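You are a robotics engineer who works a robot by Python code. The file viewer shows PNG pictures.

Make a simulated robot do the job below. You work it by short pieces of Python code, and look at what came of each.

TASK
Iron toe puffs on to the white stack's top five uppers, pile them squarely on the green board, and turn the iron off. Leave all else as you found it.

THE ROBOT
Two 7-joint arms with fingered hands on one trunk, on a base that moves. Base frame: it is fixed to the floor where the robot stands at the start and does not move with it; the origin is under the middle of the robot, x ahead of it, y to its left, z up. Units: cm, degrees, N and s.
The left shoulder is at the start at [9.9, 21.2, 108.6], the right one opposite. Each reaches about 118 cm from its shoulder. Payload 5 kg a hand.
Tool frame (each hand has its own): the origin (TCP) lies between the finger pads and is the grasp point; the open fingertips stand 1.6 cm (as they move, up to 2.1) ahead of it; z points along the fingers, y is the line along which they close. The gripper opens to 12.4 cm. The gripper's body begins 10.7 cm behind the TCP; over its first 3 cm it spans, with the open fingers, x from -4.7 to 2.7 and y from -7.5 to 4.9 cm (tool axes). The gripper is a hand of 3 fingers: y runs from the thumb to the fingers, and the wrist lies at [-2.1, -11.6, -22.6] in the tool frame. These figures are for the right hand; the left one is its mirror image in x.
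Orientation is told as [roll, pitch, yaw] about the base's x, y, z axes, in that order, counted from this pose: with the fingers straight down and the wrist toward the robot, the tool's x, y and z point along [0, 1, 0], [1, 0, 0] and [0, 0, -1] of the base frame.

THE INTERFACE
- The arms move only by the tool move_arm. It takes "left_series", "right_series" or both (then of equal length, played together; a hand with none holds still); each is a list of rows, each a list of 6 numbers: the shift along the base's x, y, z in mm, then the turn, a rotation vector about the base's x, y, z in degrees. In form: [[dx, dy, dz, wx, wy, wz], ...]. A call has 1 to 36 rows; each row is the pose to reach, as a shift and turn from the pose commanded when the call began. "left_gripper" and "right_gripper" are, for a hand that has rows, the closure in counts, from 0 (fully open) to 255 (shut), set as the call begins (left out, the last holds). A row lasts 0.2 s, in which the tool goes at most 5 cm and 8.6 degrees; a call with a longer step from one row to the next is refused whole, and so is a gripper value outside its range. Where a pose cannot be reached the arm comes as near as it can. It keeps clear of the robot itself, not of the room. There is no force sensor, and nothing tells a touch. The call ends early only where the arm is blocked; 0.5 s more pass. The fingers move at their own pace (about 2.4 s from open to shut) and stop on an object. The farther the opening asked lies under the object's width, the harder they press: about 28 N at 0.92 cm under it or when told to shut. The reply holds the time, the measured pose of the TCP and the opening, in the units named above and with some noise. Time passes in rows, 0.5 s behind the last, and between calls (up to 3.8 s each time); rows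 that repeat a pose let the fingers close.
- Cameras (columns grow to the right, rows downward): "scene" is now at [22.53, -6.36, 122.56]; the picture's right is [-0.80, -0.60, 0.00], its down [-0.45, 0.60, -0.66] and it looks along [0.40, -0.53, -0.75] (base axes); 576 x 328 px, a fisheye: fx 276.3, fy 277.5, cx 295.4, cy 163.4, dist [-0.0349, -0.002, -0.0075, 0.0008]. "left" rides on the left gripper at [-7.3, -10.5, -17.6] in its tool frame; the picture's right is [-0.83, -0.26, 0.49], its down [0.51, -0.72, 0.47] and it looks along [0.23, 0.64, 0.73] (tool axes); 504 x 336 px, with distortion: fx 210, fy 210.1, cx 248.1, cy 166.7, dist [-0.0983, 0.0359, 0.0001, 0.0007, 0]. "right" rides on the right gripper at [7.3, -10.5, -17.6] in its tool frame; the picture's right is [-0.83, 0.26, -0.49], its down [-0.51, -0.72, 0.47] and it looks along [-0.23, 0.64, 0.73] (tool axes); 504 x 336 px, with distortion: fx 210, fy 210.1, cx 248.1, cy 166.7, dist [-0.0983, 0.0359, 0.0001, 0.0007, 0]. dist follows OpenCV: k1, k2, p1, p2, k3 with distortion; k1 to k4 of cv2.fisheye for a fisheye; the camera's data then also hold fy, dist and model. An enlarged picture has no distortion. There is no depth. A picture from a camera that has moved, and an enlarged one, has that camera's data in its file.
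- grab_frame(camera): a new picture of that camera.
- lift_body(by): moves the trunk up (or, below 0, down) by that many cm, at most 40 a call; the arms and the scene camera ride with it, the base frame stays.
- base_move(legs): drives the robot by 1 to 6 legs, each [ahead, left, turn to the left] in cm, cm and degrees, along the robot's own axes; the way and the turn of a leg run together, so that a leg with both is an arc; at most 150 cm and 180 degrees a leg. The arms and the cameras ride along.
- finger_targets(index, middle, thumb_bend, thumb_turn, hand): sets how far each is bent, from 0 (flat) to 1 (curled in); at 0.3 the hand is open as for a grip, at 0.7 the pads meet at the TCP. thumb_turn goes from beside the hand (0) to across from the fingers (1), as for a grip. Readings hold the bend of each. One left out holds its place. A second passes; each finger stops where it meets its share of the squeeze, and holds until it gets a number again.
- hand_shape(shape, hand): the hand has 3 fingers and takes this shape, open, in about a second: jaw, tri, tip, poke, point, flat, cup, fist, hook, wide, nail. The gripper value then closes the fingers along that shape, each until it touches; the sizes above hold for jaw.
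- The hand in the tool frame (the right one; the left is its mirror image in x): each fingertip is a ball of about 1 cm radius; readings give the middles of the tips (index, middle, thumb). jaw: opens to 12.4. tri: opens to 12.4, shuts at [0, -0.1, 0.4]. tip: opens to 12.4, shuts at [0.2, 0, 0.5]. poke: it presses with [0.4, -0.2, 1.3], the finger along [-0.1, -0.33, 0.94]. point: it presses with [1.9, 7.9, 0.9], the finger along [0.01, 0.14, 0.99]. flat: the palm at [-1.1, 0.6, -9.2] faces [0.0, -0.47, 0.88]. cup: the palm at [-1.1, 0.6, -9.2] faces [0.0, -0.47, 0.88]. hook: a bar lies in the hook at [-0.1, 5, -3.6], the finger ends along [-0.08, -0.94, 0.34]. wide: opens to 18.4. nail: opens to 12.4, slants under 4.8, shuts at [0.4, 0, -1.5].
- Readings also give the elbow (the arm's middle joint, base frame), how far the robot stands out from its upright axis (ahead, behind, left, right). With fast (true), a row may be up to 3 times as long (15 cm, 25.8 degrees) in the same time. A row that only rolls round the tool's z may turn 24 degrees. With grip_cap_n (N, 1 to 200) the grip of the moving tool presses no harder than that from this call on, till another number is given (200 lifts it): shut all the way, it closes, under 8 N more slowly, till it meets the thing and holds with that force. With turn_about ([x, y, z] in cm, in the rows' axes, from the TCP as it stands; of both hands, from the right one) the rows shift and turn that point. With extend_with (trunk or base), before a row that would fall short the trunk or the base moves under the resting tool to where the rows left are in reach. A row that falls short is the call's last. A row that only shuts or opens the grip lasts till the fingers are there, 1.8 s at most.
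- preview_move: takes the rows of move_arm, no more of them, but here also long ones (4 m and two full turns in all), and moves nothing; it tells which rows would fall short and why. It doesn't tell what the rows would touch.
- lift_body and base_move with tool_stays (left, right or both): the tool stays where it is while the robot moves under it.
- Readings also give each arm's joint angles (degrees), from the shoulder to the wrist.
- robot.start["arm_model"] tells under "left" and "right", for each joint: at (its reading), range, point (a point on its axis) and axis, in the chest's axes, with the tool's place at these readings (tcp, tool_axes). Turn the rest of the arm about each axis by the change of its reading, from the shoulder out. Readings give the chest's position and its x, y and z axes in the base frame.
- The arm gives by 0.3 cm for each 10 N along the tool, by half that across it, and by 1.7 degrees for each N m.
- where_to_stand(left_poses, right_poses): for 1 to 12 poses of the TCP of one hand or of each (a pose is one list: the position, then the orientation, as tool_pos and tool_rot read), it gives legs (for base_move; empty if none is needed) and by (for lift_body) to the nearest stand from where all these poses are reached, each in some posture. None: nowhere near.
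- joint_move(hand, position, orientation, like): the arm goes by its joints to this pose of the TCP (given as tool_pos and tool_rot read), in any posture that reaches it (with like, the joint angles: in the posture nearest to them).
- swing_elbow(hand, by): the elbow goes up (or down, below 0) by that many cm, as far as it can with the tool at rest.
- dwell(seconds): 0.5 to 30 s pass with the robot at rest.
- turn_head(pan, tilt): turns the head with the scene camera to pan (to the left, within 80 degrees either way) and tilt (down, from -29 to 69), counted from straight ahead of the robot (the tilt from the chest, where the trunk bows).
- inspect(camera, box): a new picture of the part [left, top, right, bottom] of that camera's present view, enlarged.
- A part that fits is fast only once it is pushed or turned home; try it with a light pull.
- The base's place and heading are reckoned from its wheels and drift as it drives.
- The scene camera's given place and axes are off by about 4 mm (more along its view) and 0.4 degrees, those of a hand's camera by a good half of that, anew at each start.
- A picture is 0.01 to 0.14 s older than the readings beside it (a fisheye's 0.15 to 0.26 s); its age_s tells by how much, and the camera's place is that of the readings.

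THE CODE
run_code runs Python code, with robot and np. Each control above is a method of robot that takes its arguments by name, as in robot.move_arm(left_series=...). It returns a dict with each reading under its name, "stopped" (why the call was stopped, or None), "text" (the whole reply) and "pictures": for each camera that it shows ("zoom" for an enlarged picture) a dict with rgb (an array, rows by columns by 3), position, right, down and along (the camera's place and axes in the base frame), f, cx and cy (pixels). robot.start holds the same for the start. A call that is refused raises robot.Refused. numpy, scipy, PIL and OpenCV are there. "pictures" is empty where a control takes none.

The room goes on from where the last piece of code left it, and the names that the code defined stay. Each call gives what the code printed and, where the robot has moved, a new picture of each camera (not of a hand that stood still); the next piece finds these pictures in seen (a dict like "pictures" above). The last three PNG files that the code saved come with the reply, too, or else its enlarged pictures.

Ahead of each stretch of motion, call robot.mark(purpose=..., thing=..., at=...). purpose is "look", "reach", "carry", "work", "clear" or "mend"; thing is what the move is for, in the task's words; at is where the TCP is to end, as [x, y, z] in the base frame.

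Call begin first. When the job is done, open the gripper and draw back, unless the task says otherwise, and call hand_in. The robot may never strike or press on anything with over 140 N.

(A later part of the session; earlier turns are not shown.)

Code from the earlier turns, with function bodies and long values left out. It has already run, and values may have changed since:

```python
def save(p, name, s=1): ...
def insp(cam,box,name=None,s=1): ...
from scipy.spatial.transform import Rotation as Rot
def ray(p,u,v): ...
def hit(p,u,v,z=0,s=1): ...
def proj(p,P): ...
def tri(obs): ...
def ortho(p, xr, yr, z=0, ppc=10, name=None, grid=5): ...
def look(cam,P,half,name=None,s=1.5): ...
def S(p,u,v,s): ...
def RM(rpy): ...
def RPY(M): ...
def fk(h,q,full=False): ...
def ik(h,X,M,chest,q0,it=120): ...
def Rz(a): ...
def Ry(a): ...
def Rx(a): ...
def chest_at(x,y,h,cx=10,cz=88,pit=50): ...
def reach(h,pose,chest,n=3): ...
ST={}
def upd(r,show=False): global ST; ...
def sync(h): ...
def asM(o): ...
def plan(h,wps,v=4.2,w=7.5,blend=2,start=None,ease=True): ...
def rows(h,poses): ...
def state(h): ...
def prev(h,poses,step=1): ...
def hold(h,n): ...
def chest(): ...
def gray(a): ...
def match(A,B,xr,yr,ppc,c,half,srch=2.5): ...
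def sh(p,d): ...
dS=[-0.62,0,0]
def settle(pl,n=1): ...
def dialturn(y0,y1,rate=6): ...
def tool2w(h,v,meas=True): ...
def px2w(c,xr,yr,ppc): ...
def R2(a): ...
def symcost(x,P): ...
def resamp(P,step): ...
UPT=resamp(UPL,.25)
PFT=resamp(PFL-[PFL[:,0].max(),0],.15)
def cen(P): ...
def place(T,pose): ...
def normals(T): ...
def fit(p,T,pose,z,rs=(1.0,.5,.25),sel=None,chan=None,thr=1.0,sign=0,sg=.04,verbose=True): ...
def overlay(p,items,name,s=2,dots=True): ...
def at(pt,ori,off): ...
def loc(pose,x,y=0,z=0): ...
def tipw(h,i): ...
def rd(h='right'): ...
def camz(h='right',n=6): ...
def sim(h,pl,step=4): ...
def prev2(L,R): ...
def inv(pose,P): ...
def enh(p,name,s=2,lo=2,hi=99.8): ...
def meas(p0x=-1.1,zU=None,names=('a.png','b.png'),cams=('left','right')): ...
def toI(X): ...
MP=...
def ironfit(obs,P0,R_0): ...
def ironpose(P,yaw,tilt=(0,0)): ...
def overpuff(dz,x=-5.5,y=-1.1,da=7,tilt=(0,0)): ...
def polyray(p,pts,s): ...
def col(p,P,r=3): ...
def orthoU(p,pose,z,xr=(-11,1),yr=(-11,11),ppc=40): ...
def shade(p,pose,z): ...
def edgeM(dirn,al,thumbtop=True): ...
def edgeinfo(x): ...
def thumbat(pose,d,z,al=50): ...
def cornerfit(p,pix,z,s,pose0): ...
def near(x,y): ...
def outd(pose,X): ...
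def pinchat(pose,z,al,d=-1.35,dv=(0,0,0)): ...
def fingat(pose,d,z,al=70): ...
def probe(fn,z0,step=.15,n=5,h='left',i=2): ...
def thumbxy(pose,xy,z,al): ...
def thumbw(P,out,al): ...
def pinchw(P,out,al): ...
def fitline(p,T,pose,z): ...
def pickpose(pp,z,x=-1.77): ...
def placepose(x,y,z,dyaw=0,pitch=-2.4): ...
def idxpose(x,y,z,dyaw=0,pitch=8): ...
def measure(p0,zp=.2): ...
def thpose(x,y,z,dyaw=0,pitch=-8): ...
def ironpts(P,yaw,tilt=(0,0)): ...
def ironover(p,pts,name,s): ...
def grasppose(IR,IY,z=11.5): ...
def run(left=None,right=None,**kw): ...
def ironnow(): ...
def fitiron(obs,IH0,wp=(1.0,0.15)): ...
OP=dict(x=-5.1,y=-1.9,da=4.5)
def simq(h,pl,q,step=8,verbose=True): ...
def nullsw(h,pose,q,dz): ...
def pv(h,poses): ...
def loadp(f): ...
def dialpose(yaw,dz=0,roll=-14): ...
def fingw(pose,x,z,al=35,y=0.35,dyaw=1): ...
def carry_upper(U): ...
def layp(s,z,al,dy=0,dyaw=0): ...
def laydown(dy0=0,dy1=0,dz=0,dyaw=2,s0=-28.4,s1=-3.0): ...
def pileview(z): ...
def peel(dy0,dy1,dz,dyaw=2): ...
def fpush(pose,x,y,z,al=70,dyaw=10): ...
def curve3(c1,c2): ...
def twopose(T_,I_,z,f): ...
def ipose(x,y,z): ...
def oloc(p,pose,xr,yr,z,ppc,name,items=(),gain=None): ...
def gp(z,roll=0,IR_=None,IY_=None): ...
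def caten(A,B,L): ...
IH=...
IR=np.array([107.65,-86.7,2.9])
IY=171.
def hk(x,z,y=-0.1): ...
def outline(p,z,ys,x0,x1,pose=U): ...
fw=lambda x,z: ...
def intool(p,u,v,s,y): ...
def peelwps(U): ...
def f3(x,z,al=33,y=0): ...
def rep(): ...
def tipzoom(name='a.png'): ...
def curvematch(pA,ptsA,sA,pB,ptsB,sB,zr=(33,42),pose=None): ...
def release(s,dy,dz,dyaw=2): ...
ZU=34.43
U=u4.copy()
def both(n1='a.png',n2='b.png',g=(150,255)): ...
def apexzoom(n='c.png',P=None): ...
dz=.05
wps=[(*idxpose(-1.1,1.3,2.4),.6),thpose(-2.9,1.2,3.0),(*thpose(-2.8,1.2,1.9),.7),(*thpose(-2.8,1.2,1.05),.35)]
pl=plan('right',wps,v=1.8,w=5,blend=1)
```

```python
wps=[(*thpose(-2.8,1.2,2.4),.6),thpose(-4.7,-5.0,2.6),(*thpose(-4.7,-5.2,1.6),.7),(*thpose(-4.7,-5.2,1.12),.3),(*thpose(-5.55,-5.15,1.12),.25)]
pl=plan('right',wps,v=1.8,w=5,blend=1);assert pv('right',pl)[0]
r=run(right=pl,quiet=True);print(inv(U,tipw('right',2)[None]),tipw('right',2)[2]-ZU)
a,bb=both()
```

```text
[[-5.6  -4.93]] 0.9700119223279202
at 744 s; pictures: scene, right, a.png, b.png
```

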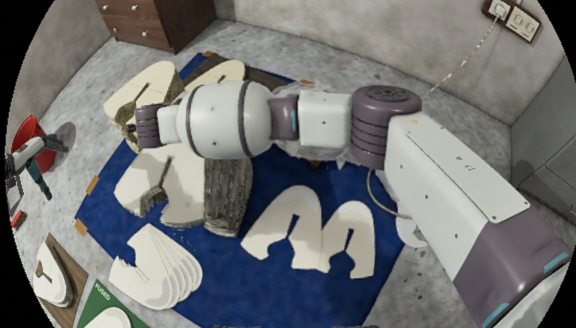

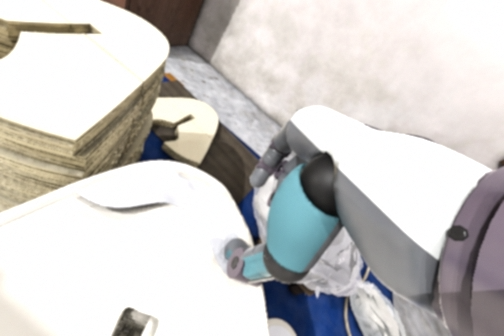

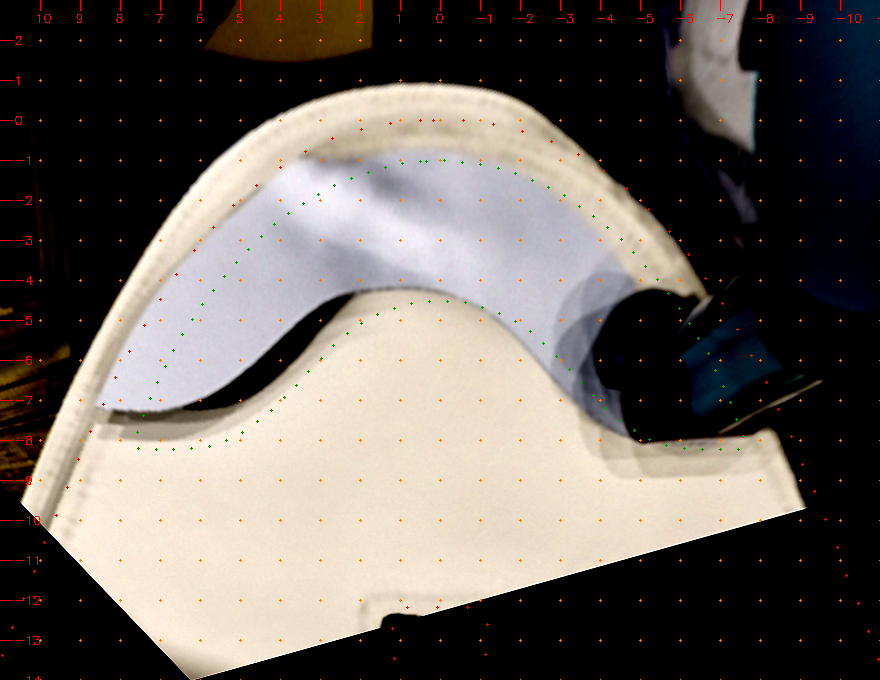

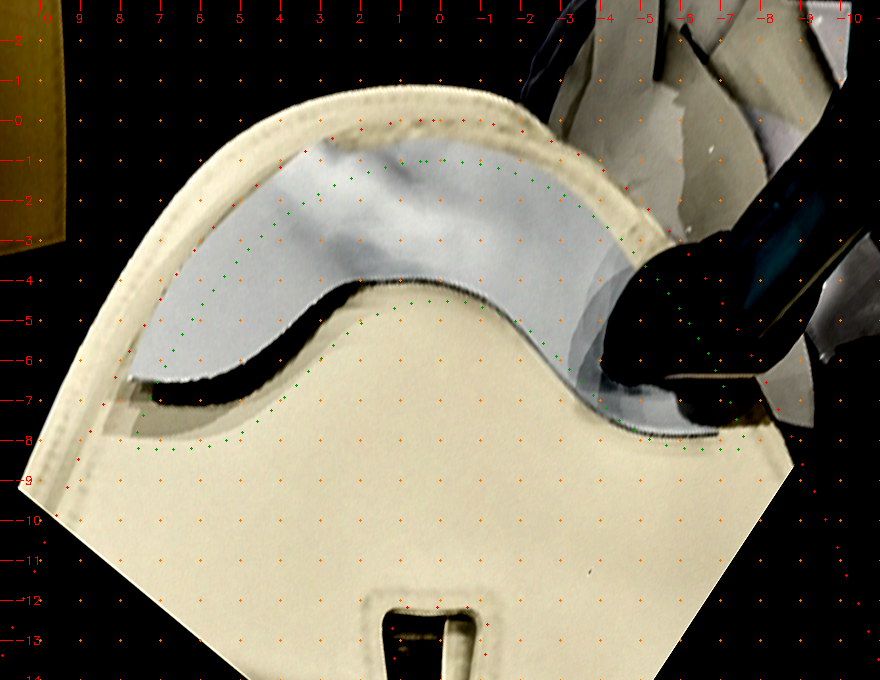

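```python
wps=[(*thpose(-5.92,-5.47,1.12),.2)]
pl=plan('right',wps,v=.2,w=5,blend=1);pl+=[pl[-1]]
pl+=plan('right',[(*thpose(-5.9,-5.5,2.2),.5),thpose(-5.0,-7.5,6.5)],v=1.8,blend=1,start=pl[-1]);assert pv('right',pl)[0]
r=run(right=pl,quiet=True)
a,bb=both()
```

```text
at 747 s; pictures: scene, right, a.png, b.png
```

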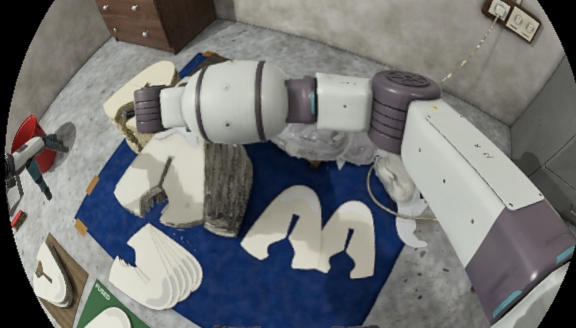

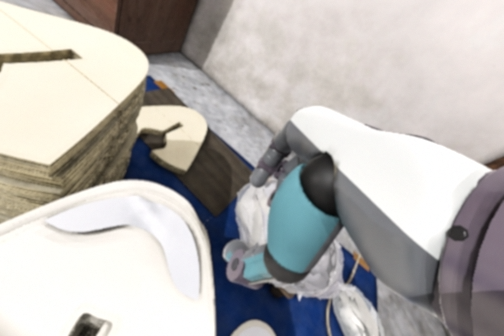

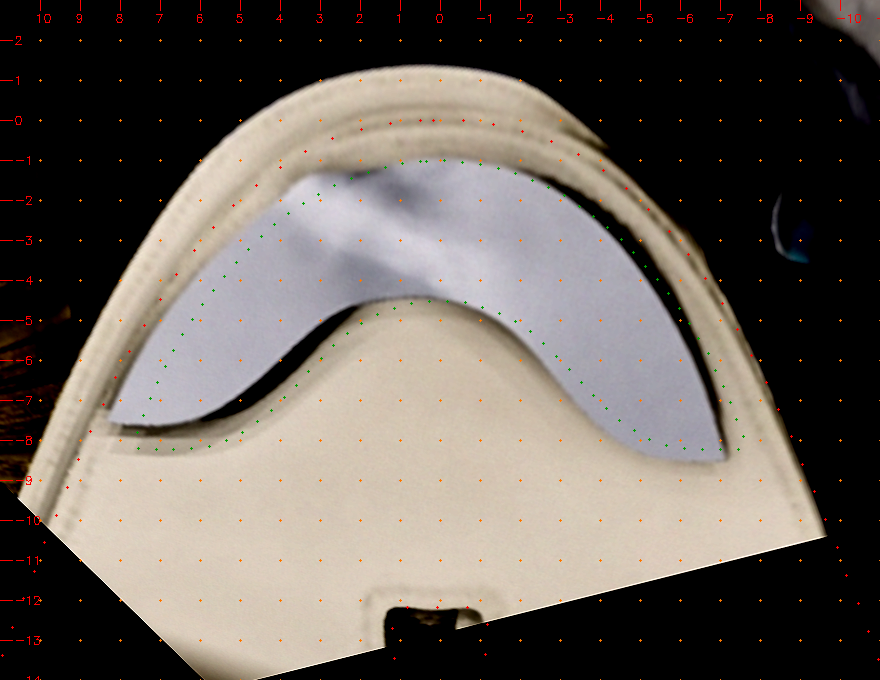

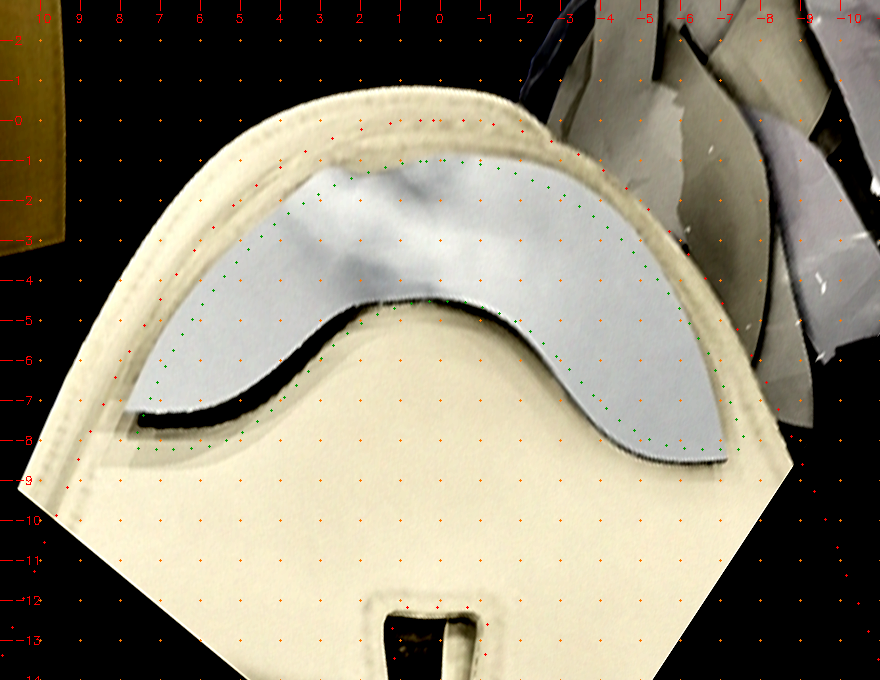

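```python
ROLL=-2
robot.mark(purpose="reach",thing="iron",at=list(map(float,gp(11.5)[0])))
best=None
for nm,w in {'a':[([108,8,44],[0,0,18]),([111,-45,35],[0,0,52]),([109,-78,25],[0,0,74])],'c':[([108,10,43],[0,0,25]),([108,-25,28],[0,0,55]),([108,-66,23],[0,0,78])]}.items():
    pl=plan('right',w+[gp(19,ROLL)],v=4.6)
    ok,rr=pv('right',pl+plan('right',[gp(11.4,ROLL)],start=pl[-1]));print(nm,ok,rr['text'][:200])
    if ok and best is None: best=pl
assert best
r=upd(robot.hand_shape(shape='jaw',hand='right'))
r=run(right=best,rg=80,grip_cap_n=40,quiet=True);print(rd(),ST['right_joint angles'])
b=look('right',[108,-87,8],110);s=look('scene',[108,-87,7],32)
pts={k:IR+Rz(IY)@v for k,v in MP.items()}
ironover(b,pts,'a.png',1.6);ironover(sh(s,dS),pts,'b.png',1.2)
```

```text
a True every row is in reach
right fingertips at the last pose, as now bent (base frame): [[108.6, -82.6, 11.4], [109.0, -87.3, 16.9], [107.2, -90.9, 11.5]]
c False right hand would fall short: row 24, 25, 26, 27, 28, 29, 30, 31, 32, 33 (row 24: joint 3, 5 at its end (1 is at the shoulder); short by 4.2 cm and 1.0 degrees; another posture of the arm reaches the l
tcp [108.21, -86.46, 18.67] cmdz 19.00 rot [-1.7, -0.3, 80.7] | idx [108.2  -81.13  18.12] th [107.4  -91.67  18.39] | tips [0.89, 5.25, 0.55] [-0.03, -5.27, 0.25] w 8.37 [25.9, 75.7, -30.1, 49.4, -21.7, 62.8, 44.3]
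at 756 s; pictures: scene, right, a.png, b.png
```

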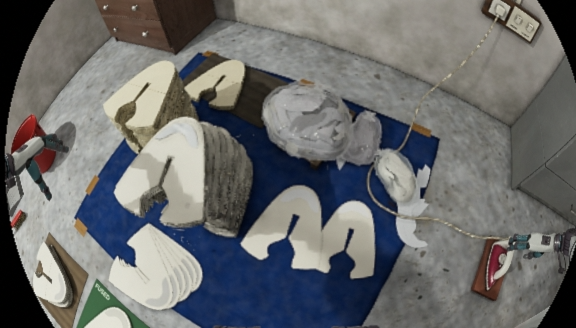

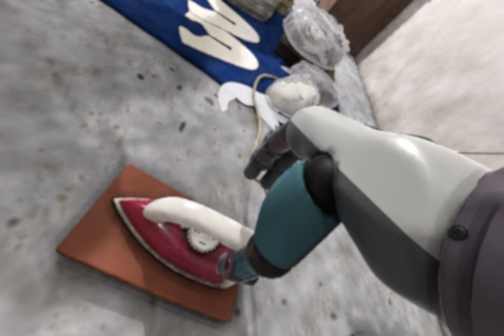

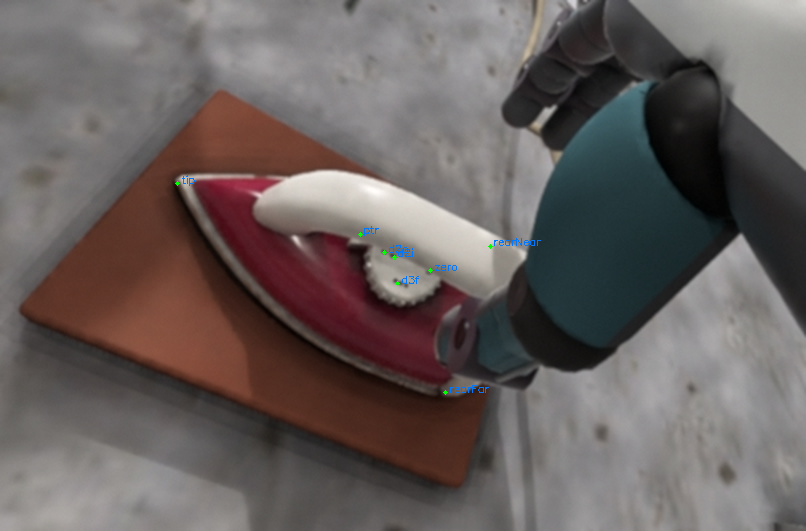

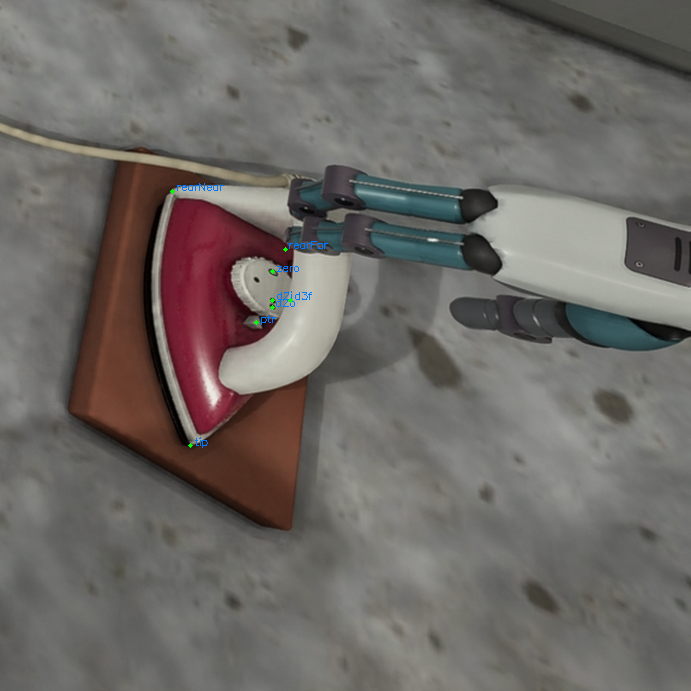

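```python
pl=plan('right',[gp(11.6,ROLL)],v=2,blend=1.5);assert pv('right',pl)[0]
r=run(right=pl,quiet=True)
r=run(right=[pl[-1]]*9,rg=255,grip_cap_n=40,quiet=True);print(rd(),ST['right_bend'])
assert ST['right_gripper_width']<0.9
robot.mark(purpose="carry",thing="iron",at=list(map(float,overpuff(4,**OP)[0])))
pl=plan('right',[(*gp(15,ROLL),1.2),(np.array([109,-83.5,23]),RM([-2,0,77]),2.5)],v=2,blend=1.5);assert pv('right',pl)[0]
r=run(right=pl,quiet=True);print(rd(),ST['right_joint angles'])
IH=(np.array([1.1,.1,7.4]),Rot.from_rotvec(np.radians([-6.47,-1.47,-.72])).as_matrix()@IH[1])
Pi,Ri,pts=ironnow()
b=look('right',Pi+Ri@[3,0,3],120);s=look('scene',Pi+Ri@[2,0,4],38)
ironover(b,pts,'a.png',1.6);ironover(sh(s,dS),pts,'b.png',1.3)
```

```text
tcp [107.96, -86.66, 11.34] cmdz 11.60 rot [-1.7, 0.0, 80.8] | idx [107.43 -85.35  10.89] th [107.82 -88.05  11.11] | tips [0.75, 1.21, 0.43] [-0.08, -1.39, 0.23] w 0.83 [0.7, 0.71, 0.66, 1.0]
tcp [108.75, -83.46, 22.79] cmdz 23.00 rot [-1.6, -0.2, 76.7] | idx [108.05 -82.15  22.31] th [108.44 -84.84  22.61] | tips [1.0, 1.11, 0.46] [-0.01, -1.41, 0.18] w 0.83 [9.9, 85.8, -25.7, 63.3, -4.7, 53.3, 42.3]
at 765 s; pictures: scene, right, a.png, b.png
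```

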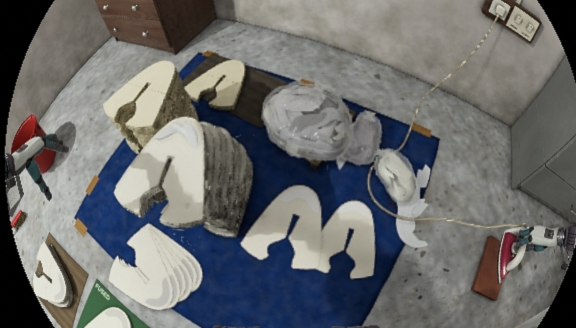

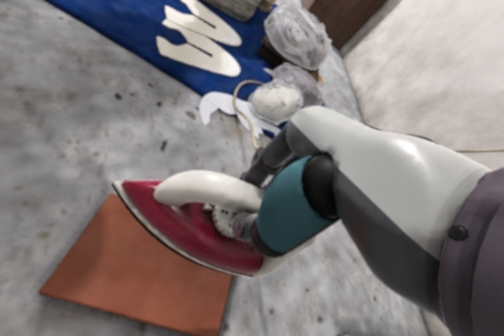

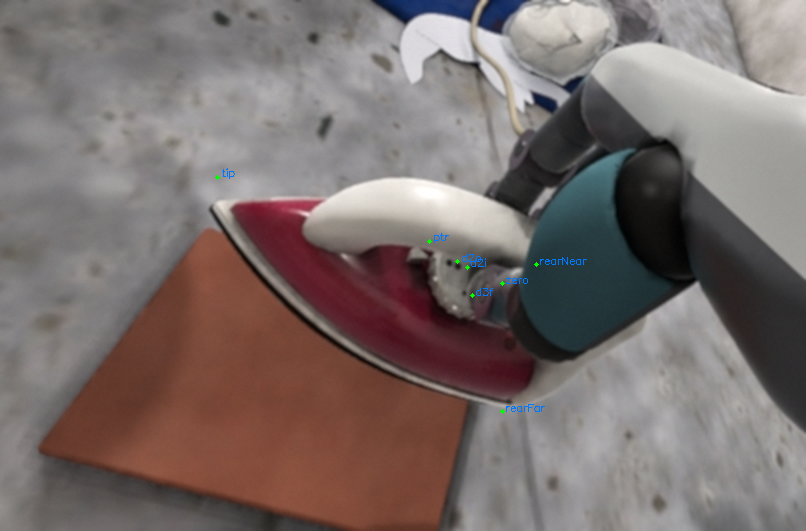

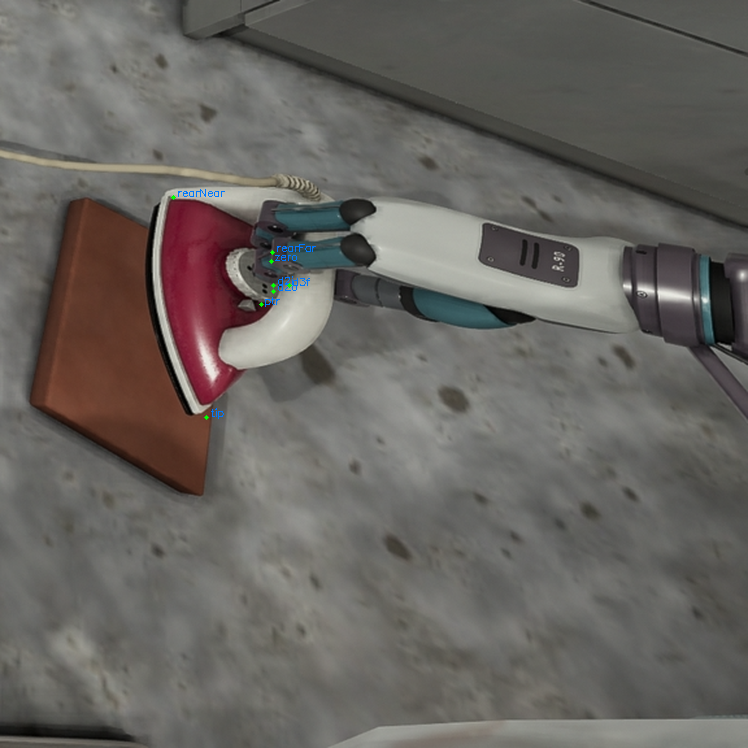

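```python
sS=sh(s,dS)
IH=fitiron([(b,1.6,'tip',(210,209)),(b,1.6,'d2o',(449,262)),(b,1.6,'d2i',(458,266)),(b,1.6,'d3f',(464,293)),(b,1.6,'rearFar',(510,403)),(sS,1.3,'tip',(190,413)),(sS,1.3,'d2o',(264,293)),(sS,1.3,'ptr',(249,307)),(sS,1.3,'rearNear',(166,195))],IH)
print(IH[0],Rot.from_matrix(ironnow()[1]).as_euler('xyz',degrees=True))
OP=dict(x=-4.85,y=-1.7,da=4.5)
endw=[ironpose(loc(U,-5.1,-5,ZU+10),U[2]+97),(*overpuff(4.5,**OP),2.2)]
best=None
for w in ([([112,-66,32],156),([113,-38,41],132),([110,0,46],116)],[([112,-66,30],150),([115,-38,38],128),([111,0,44],114)],[([114,-68,28],150),([118,-38,36],125),([113,0,43],112)]):
    pl=plan('right',[ironpose(*x) for x in w]+endw,v=4.4)
    ok,rr=pv('right',pl+plan('right',[overpuff(-.3,**OP)],start=pl[-1]));print(ok,len(pl),rr['text'][:200])
    if ok: best=pl;break
if best:
    r=run(right=best,quiet=True);print(rd(),ST['right_joint angles'])
    Pi,Ri,pts=ironnow()
    b=look('right',Pi+Ri@[3,0,3],120);a=look('left',Pi+Ri@[3,0,2],60)
    ironover(b,pts,'b.png',1.6);ironover(a,pts,'a.png',1.6)
    s2=robot.grab_frame(camera='scene')['pictures']['scene'];save(s2,'c.png',2)
```

```text
dx [-0.34  0.24  0.73 -0.83 -6.42 -3.47] res [ 0.28 -0.18 -0.13  0.04 -0.08  0.05 -0.03  0.05  0.15  0.    0.11  0.37 -0.27  0.   -0.04 -0.    0.12 -0.13]
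[0.76 0.34 8.13] [ -0.47   0.31 171.83]
True 34 every row is in reach
right fingertips at the last pose, as now bent (base frame): [[99.8, 35.5, 41.6], [99.9, 32.9, 41.8], [97.6, 34.0, 41.8]]
tcp [98.91, 34.08, 46.79] cmdz 47.08 rot [-1.1, 0.0, 11.7] | idx [99.6  35.26 46.35] th [97.63 33.7  46.56] | tips [1.02, 0.91, 0.42] [-0.11, -1.33, 0.23] w 0.73 [115.5, -6.9, -88.6, 85.0, 32.3, -99.8, 98.0]
at 774 s; pictures: scene, right, b.png, a.png, c.png
```

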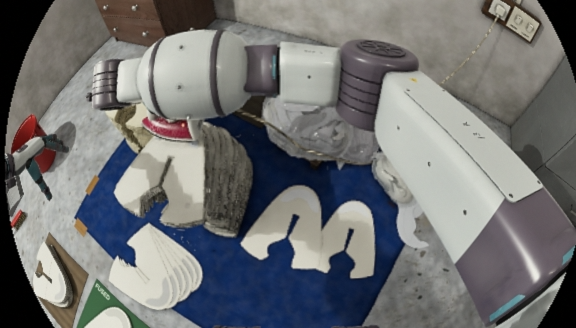

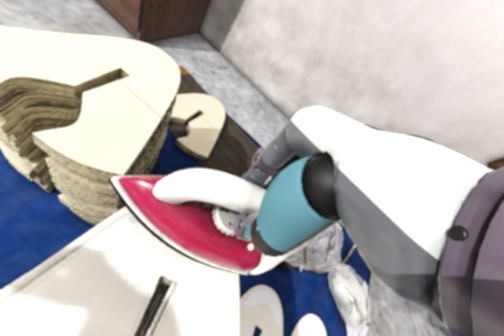

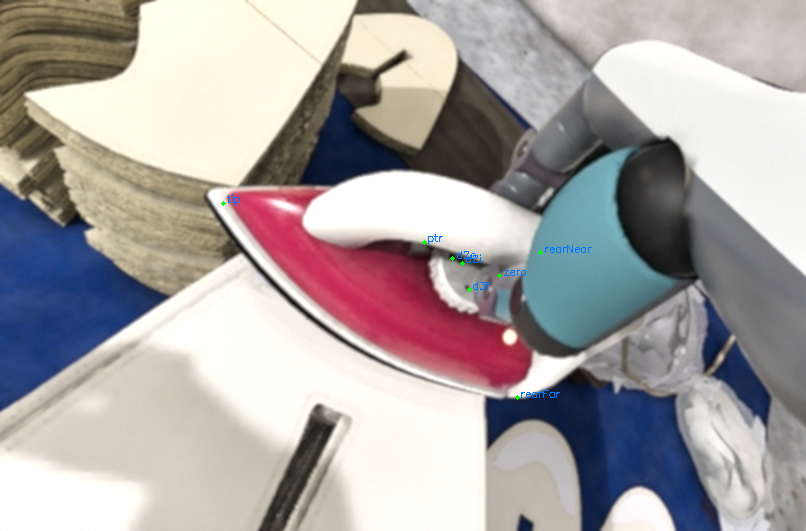

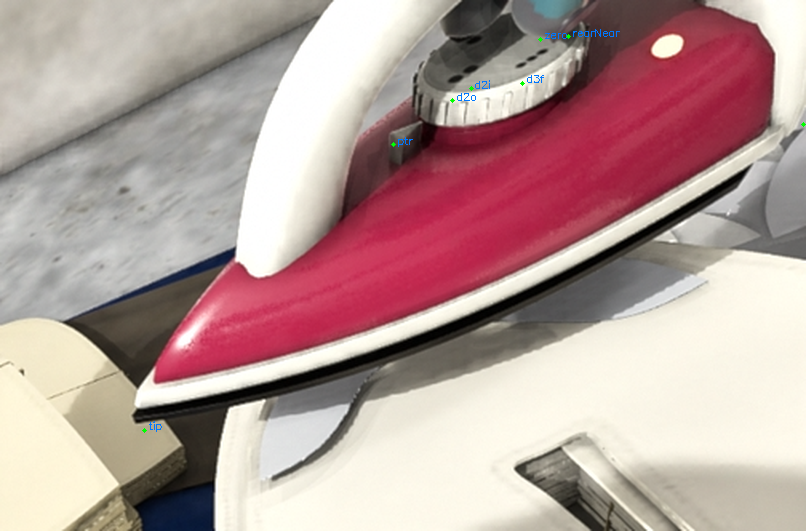

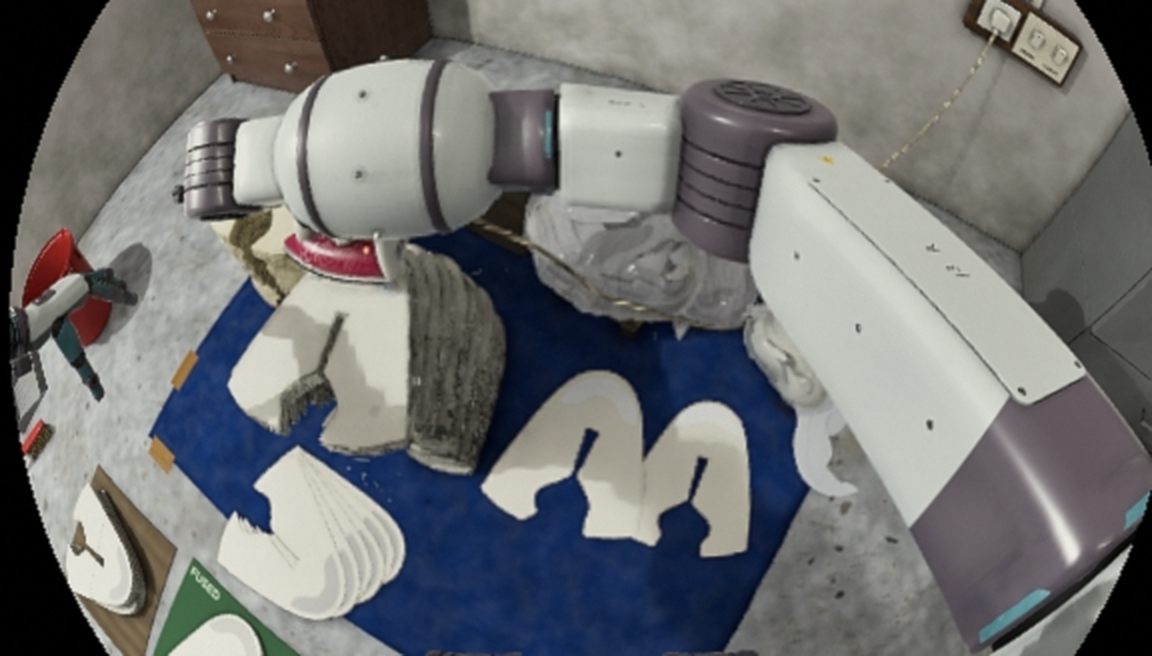

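```python
obs=[(a,1.6,'tip',(134,420)),(a,1.6,'d2o',(456,78)),(a,1.6,'d2i',(472,68)),(a,1.6,'d3f',(520,66)),(b,1.6,'tip',(205,197)),(b,1.6,'d3f',(467,287)),(b,1.6,'rearFar',(509,396)),(a,1.6,'rearFar',(783,128))]
IH=fitiron(obs,IH);print(IH[0],Rot.from_matrix(ironnow()[1]).as_euler('xyz',degrees=True),ironnow()[0])
OP=dict(x=-4.75,y=-1.6,da=3.5)
robot.mark(purpose="work",thing="iron on toe puff",at=list(map(float,overpuff(-.3,**OP)[0])))
pl=plan('right',[overpuff(2.0,**OP),(*overpuff(-.3,**OP),.7)],v=1.2,w=3,blend=1);assert pv('right',pl)[0]
r=run(right=pl,quiet=True);print(rd());Pi,Ri,pts=ironnow();print(inv(U,Pi[None]),Pi,Rot.from_matrix(Ri).as_euler('xyz',degrees=True))
t0=ST['clock']
a=look('left',Pi+Ri@[3,0,1],60);ironover(a,pts,'a.png',1.6)
b=look('right',Pi+Ri@[3,0,3],120,'b.png',1.6)
```

```text
dx [ 0.59 -0.22 -0.7  -0.6   4.23 -2.34] res [-0.16 -0.23 -0.15  0.21 -0.04  0.15  0.19  0.01 -0.08 -0.05  0.19  0.13  0.23 -0.2   0.16 -0.01]
[1.35 0.12 7.43] [ -1.34  -4.35 109.22] [98.78 35.29 39.33]
tcp [99.33, 34.43, 42.19] cmdz 41.66 rot [-5.1, 0.3, 8.3] | idx [100.09  35.53  41.68] th [98.14 34.17 42.14] | tips [1.02, 0.91, 0.42] [-0.08, -1.21, 0.06] w 0.69
[[-4.77 -1.39]] [99.31 35.12 34.67] [ -0.52  -0.42 105.79]
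at 775 s; pictures: scene, right, a.png, b.png
```

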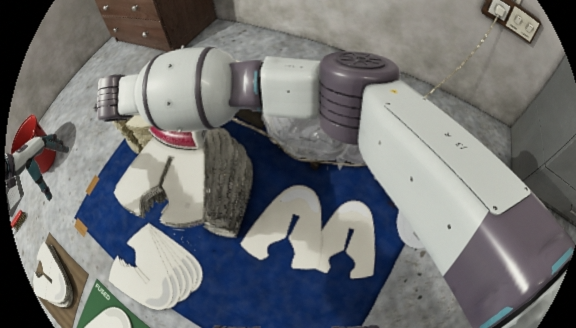

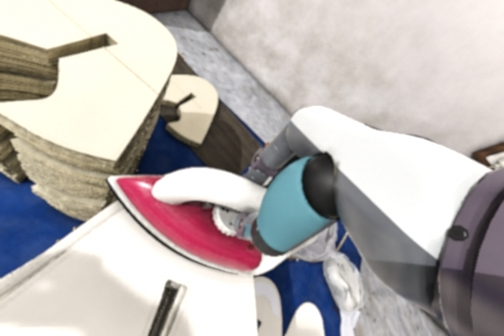

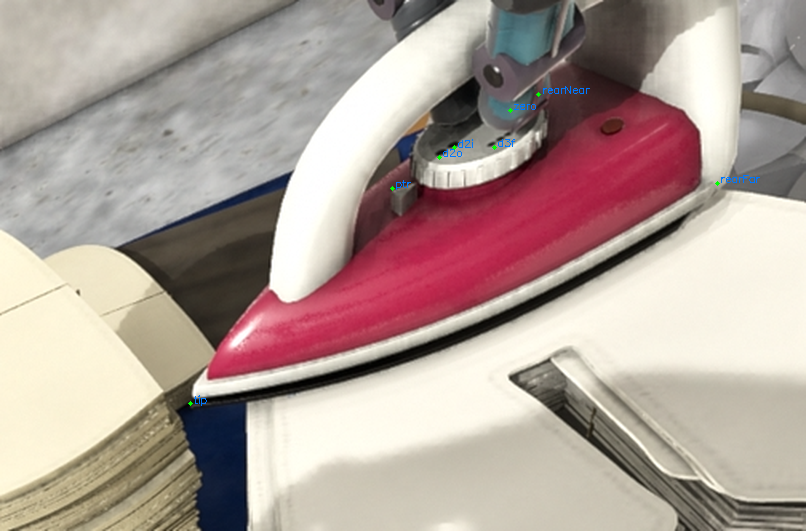

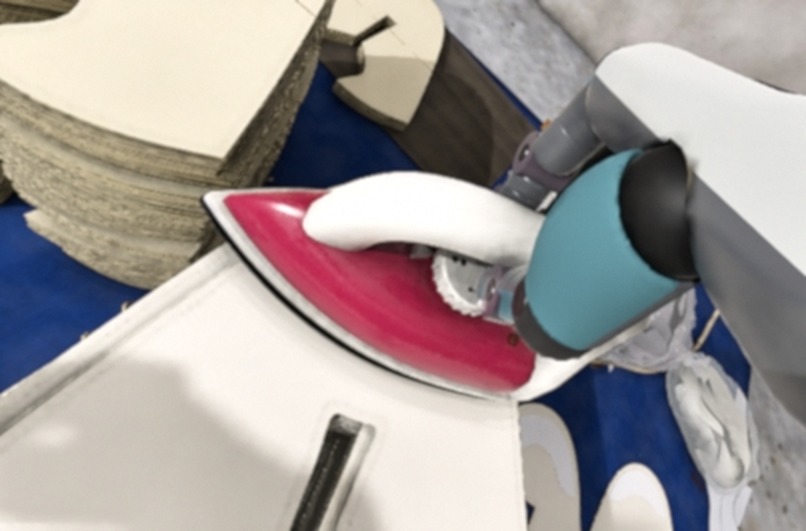

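```python
r=upd(robot.dwell(seconds=4.3))
robot.mark(purpose="carry",thing="iron",at=[108.0,-87.0,10.6])
pl=plan('right',[(*overpuff(2.0,**OP),1.2),ironpose(loc(U,-3.5,-7,ZU+9.5),U[2]+97)],v=3,blend=1);assert pv('right',pl)[0]
r=run(right=pl,quiet=True);print(ST['clock']-t0)
a=look('left',loc(U,-4,0,ZU+1),45,'a.png',1.6)
oloc(a,U,(-14,3),(-11,11),ZU+.05,40,'b.png',[(UPT,(255,0,0)),(PFT+[-1,0],(0,160,0))],gain=(120,255))
```

```text
6.2000000000000455
at 782 s; pictures: scene, right, a.png, b.png
```

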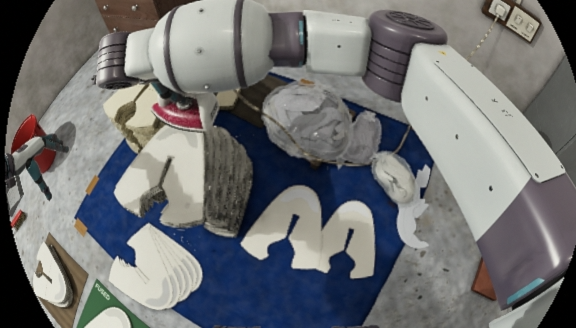

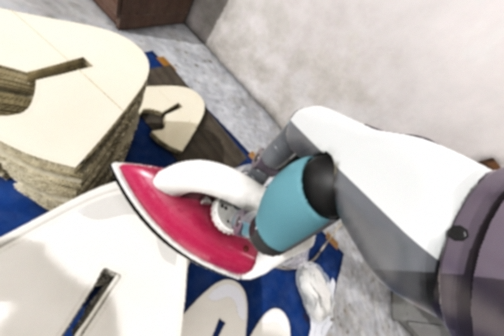

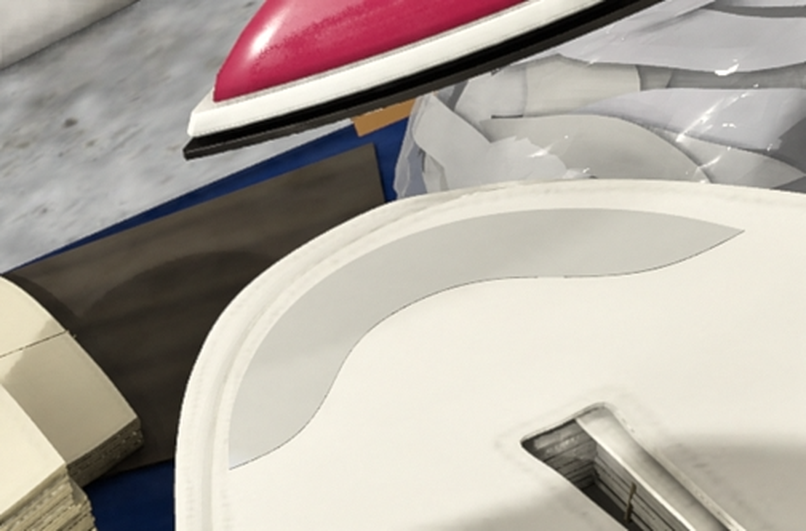

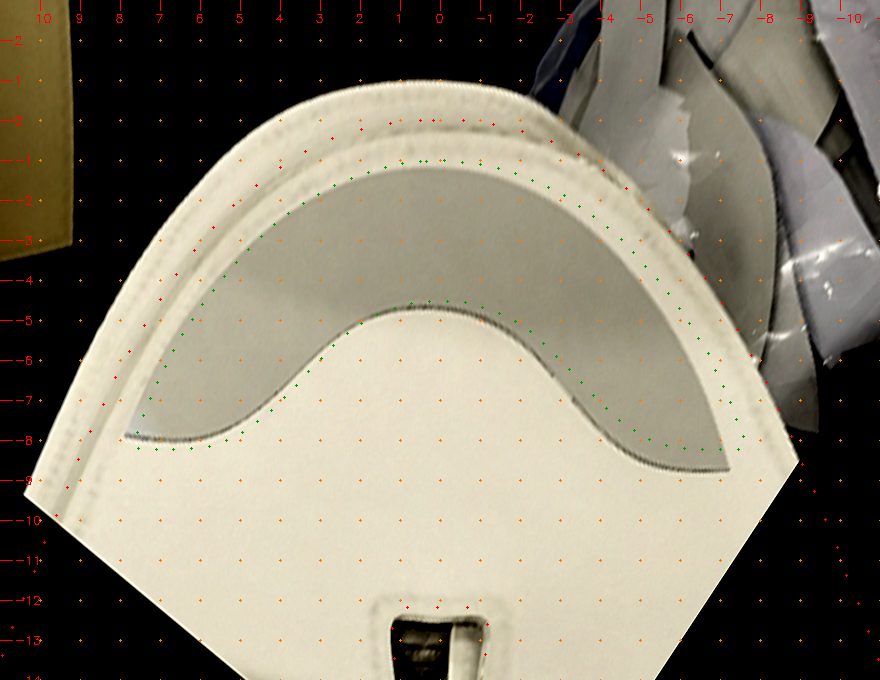

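```python
import linecache, inspect as pyinspect
import re
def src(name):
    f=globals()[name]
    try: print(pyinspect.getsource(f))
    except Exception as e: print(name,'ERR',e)
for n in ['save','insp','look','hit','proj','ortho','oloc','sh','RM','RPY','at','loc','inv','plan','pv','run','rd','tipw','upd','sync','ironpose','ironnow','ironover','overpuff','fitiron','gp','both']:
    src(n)
a=look('left',loc(U,-4,0,ZU+1),45,'a.png',1.6)
oloc(a,U,(-14,3),(-11,11),ZU+.05,40,'b.png',[],gain=(120,255))
```

```text
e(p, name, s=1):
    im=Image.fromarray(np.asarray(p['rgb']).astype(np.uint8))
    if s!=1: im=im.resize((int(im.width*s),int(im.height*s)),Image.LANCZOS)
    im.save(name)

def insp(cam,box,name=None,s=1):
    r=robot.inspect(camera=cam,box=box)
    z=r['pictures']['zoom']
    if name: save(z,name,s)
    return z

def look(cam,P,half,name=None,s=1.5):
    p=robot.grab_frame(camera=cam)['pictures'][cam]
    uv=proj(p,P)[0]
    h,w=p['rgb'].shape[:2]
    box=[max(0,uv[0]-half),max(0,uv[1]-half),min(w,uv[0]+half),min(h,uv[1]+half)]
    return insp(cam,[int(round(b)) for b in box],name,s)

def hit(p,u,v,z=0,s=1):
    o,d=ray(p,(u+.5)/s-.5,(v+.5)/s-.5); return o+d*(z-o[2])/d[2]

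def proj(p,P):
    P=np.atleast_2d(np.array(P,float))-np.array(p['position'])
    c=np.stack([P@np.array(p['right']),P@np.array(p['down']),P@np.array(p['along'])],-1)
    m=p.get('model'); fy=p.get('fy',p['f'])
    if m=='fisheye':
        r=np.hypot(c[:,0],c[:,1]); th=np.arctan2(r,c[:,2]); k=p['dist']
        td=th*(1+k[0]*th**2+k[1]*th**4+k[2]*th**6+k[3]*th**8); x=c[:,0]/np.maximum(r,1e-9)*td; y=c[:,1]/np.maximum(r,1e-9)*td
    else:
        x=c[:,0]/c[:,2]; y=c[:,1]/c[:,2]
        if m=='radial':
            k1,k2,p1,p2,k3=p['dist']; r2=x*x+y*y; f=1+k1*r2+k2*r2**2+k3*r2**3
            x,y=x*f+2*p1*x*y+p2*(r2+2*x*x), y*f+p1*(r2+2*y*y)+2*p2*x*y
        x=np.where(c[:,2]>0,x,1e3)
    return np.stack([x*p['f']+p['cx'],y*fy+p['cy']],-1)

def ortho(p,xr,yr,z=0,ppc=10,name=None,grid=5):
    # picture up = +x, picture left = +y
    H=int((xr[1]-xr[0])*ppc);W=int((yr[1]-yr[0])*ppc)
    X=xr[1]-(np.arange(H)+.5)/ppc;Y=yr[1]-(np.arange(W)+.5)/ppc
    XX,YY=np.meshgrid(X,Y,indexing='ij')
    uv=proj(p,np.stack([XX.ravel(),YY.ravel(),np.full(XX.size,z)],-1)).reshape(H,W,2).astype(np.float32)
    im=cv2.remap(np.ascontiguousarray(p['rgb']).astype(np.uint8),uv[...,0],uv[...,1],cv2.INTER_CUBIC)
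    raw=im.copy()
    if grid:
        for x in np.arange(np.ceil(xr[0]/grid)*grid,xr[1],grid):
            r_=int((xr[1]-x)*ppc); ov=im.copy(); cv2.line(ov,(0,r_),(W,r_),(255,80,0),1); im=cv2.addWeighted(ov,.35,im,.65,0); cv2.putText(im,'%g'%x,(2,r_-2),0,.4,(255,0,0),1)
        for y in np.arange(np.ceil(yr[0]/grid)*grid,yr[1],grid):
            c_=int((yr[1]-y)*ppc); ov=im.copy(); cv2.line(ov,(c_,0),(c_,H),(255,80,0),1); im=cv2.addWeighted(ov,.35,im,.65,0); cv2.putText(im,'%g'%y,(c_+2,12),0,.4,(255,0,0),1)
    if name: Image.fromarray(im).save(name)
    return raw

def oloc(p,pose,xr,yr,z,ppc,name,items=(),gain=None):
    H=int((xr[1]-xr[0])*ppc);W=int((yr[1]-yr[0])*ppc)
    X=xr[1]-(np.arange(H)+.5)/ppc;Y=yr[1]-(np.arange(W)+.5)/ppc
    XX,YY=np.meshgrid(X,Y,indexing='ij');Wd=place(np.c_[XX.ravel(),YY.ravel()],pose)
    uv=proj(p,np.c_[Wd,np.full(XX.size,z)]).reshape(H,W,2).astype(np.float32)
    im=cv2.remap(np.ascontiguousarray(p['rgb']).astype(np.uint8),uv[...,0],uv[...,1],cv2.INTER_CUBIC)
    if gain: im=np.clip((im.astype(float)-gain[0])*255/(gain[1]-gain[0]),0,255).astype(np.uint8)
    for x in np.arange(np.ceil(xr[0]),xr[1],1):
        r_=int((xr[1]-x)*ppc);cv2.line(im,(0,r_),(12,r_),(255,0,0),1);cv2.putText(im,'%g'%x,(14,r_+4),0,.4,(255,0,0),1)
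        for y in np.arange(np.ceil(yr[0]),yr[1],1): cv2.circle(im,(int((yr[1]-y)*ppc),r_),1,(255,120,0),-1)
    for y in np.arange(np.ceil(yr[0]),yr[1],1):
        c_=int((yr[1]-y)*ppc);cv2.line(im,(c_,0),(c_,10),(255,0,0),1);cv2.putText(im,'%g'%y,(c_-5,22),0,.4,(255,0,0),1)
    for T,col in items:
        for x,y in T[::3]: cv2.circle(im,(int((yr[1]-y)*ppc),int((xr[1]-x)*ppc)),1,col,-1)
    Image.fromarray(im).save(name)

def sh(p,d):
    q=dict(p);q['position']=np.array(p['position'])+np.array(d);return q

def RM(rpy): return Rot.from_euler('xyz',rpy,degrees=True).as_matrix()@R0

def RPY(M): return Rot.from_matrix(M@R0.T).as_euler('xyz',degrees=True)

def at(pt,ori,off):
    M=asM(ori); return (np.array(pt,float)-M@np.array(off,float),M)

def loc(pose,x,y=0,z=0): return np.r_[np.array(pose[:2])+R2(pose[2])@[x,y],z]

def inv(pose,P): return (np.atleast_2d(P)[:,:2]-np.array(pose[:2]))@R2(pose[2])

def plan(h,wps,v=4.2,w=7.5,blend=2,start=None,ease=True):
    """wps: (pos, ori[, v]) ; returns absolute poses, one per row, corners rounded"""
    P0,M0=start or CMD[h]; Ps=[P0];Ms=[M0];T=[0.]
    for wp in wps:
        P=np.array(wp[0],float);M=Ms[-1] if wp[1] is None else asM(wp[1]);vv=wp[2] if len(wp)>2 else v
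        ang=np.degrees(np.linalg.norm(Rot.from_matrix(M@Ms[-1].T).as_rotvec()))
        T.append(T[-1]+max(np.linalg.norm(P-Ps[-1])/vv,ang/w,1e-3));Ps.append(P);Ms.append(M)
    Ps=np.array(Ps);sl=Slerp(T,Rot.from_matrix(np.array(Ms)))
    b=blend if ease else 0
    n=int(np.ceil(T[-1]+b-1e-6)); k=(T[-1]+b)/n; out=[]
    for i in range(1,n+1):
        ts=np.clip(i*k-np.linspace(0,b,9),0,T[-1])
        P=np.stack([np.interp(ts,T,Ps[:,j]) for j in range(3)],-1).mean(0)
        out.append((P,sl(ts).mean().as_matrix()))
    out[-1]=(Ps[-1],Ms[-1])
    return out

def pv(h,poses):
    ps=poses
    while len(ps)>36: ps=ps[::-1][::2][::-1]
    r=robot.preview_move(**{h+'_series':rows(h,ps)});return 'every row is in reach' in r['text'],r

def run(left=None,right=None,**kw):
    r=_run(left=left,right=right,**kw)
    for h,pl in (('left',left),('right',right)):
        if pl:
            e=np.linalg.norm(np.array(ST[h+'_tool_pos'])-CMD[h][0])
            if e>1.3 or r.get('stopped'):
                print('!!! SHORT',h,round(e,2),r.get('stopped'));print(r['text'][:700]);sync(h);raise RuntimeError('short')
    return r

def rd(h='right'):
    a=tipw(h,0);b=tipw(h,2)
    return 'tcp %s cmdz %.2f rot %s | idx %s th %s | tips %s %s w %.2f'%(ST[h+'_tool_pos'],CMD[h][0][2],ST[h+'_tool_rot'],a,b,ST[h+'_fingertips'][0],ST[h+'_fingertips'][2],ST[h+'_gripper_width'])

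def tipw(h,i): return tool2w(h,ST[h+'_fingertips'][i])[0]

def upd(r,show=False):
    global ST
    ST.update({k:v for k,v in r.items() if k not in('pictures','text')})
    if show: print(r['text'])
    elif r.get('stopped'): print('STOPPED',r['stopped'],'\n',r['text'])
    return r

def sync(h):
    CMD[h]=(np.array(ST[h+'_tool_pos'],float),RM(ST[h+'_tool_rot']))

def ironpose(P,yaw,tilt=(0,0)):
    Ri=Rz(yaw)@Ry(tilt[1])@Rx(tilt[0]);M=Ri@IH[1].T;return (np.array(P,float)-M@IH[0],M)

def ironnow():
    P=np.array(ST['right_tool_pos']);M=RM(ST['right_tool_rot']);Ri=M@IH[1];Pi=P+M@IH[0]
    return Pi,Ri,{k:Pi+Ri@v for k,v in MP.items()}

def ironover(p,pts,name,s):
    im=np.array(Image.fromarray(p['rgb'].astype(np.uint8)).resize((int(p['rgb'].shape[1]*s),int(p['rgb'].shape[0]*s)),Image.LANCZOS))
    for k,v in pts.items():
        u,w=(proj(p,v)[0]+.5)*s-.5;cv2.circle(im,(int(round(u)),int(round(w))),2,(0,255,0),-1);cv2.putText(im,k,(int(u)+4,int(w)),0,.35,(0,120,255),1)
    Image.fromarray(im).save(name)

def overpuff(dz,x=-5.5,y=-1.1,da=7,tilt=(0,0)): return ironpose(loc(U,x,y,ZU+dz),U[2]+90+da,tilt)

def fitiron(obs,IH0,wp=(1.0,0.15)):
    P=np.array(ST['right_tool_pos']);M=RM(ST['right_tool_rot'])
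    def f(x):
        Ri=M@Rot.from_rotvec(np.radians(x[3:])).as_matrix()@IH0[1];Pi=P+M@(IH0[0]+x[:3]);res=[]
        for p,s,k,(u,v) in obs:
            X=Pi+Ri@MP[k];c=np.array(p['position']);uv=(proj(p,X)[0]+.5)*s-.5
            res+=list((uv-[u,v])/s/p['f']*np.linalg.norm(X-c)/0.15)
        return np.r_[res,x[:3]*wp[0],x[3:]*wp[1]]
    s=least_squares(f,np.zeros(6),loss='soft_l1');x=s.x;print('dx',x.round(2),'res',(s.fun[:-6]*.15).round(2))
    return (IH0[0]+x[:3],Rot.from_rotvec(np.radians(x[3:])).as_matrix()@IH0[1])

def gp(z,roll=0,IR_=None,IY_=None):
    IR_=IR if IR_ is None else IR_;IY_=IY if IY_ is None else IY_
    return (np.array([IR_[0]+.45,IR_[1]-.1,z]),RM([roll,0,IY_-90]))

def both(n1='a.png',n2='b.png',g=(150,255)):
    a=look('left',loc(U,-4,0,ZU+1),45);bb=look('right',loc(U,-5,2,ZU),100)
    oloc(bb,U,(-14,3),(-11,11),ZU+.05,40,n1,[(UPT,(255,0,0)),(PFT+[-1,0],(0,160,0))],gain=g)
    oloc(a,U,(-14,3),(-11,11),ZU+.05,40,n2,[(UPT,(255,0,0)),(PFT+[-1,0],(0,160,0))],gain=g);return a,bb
at 782 s; pictures: a.png, b.png
```

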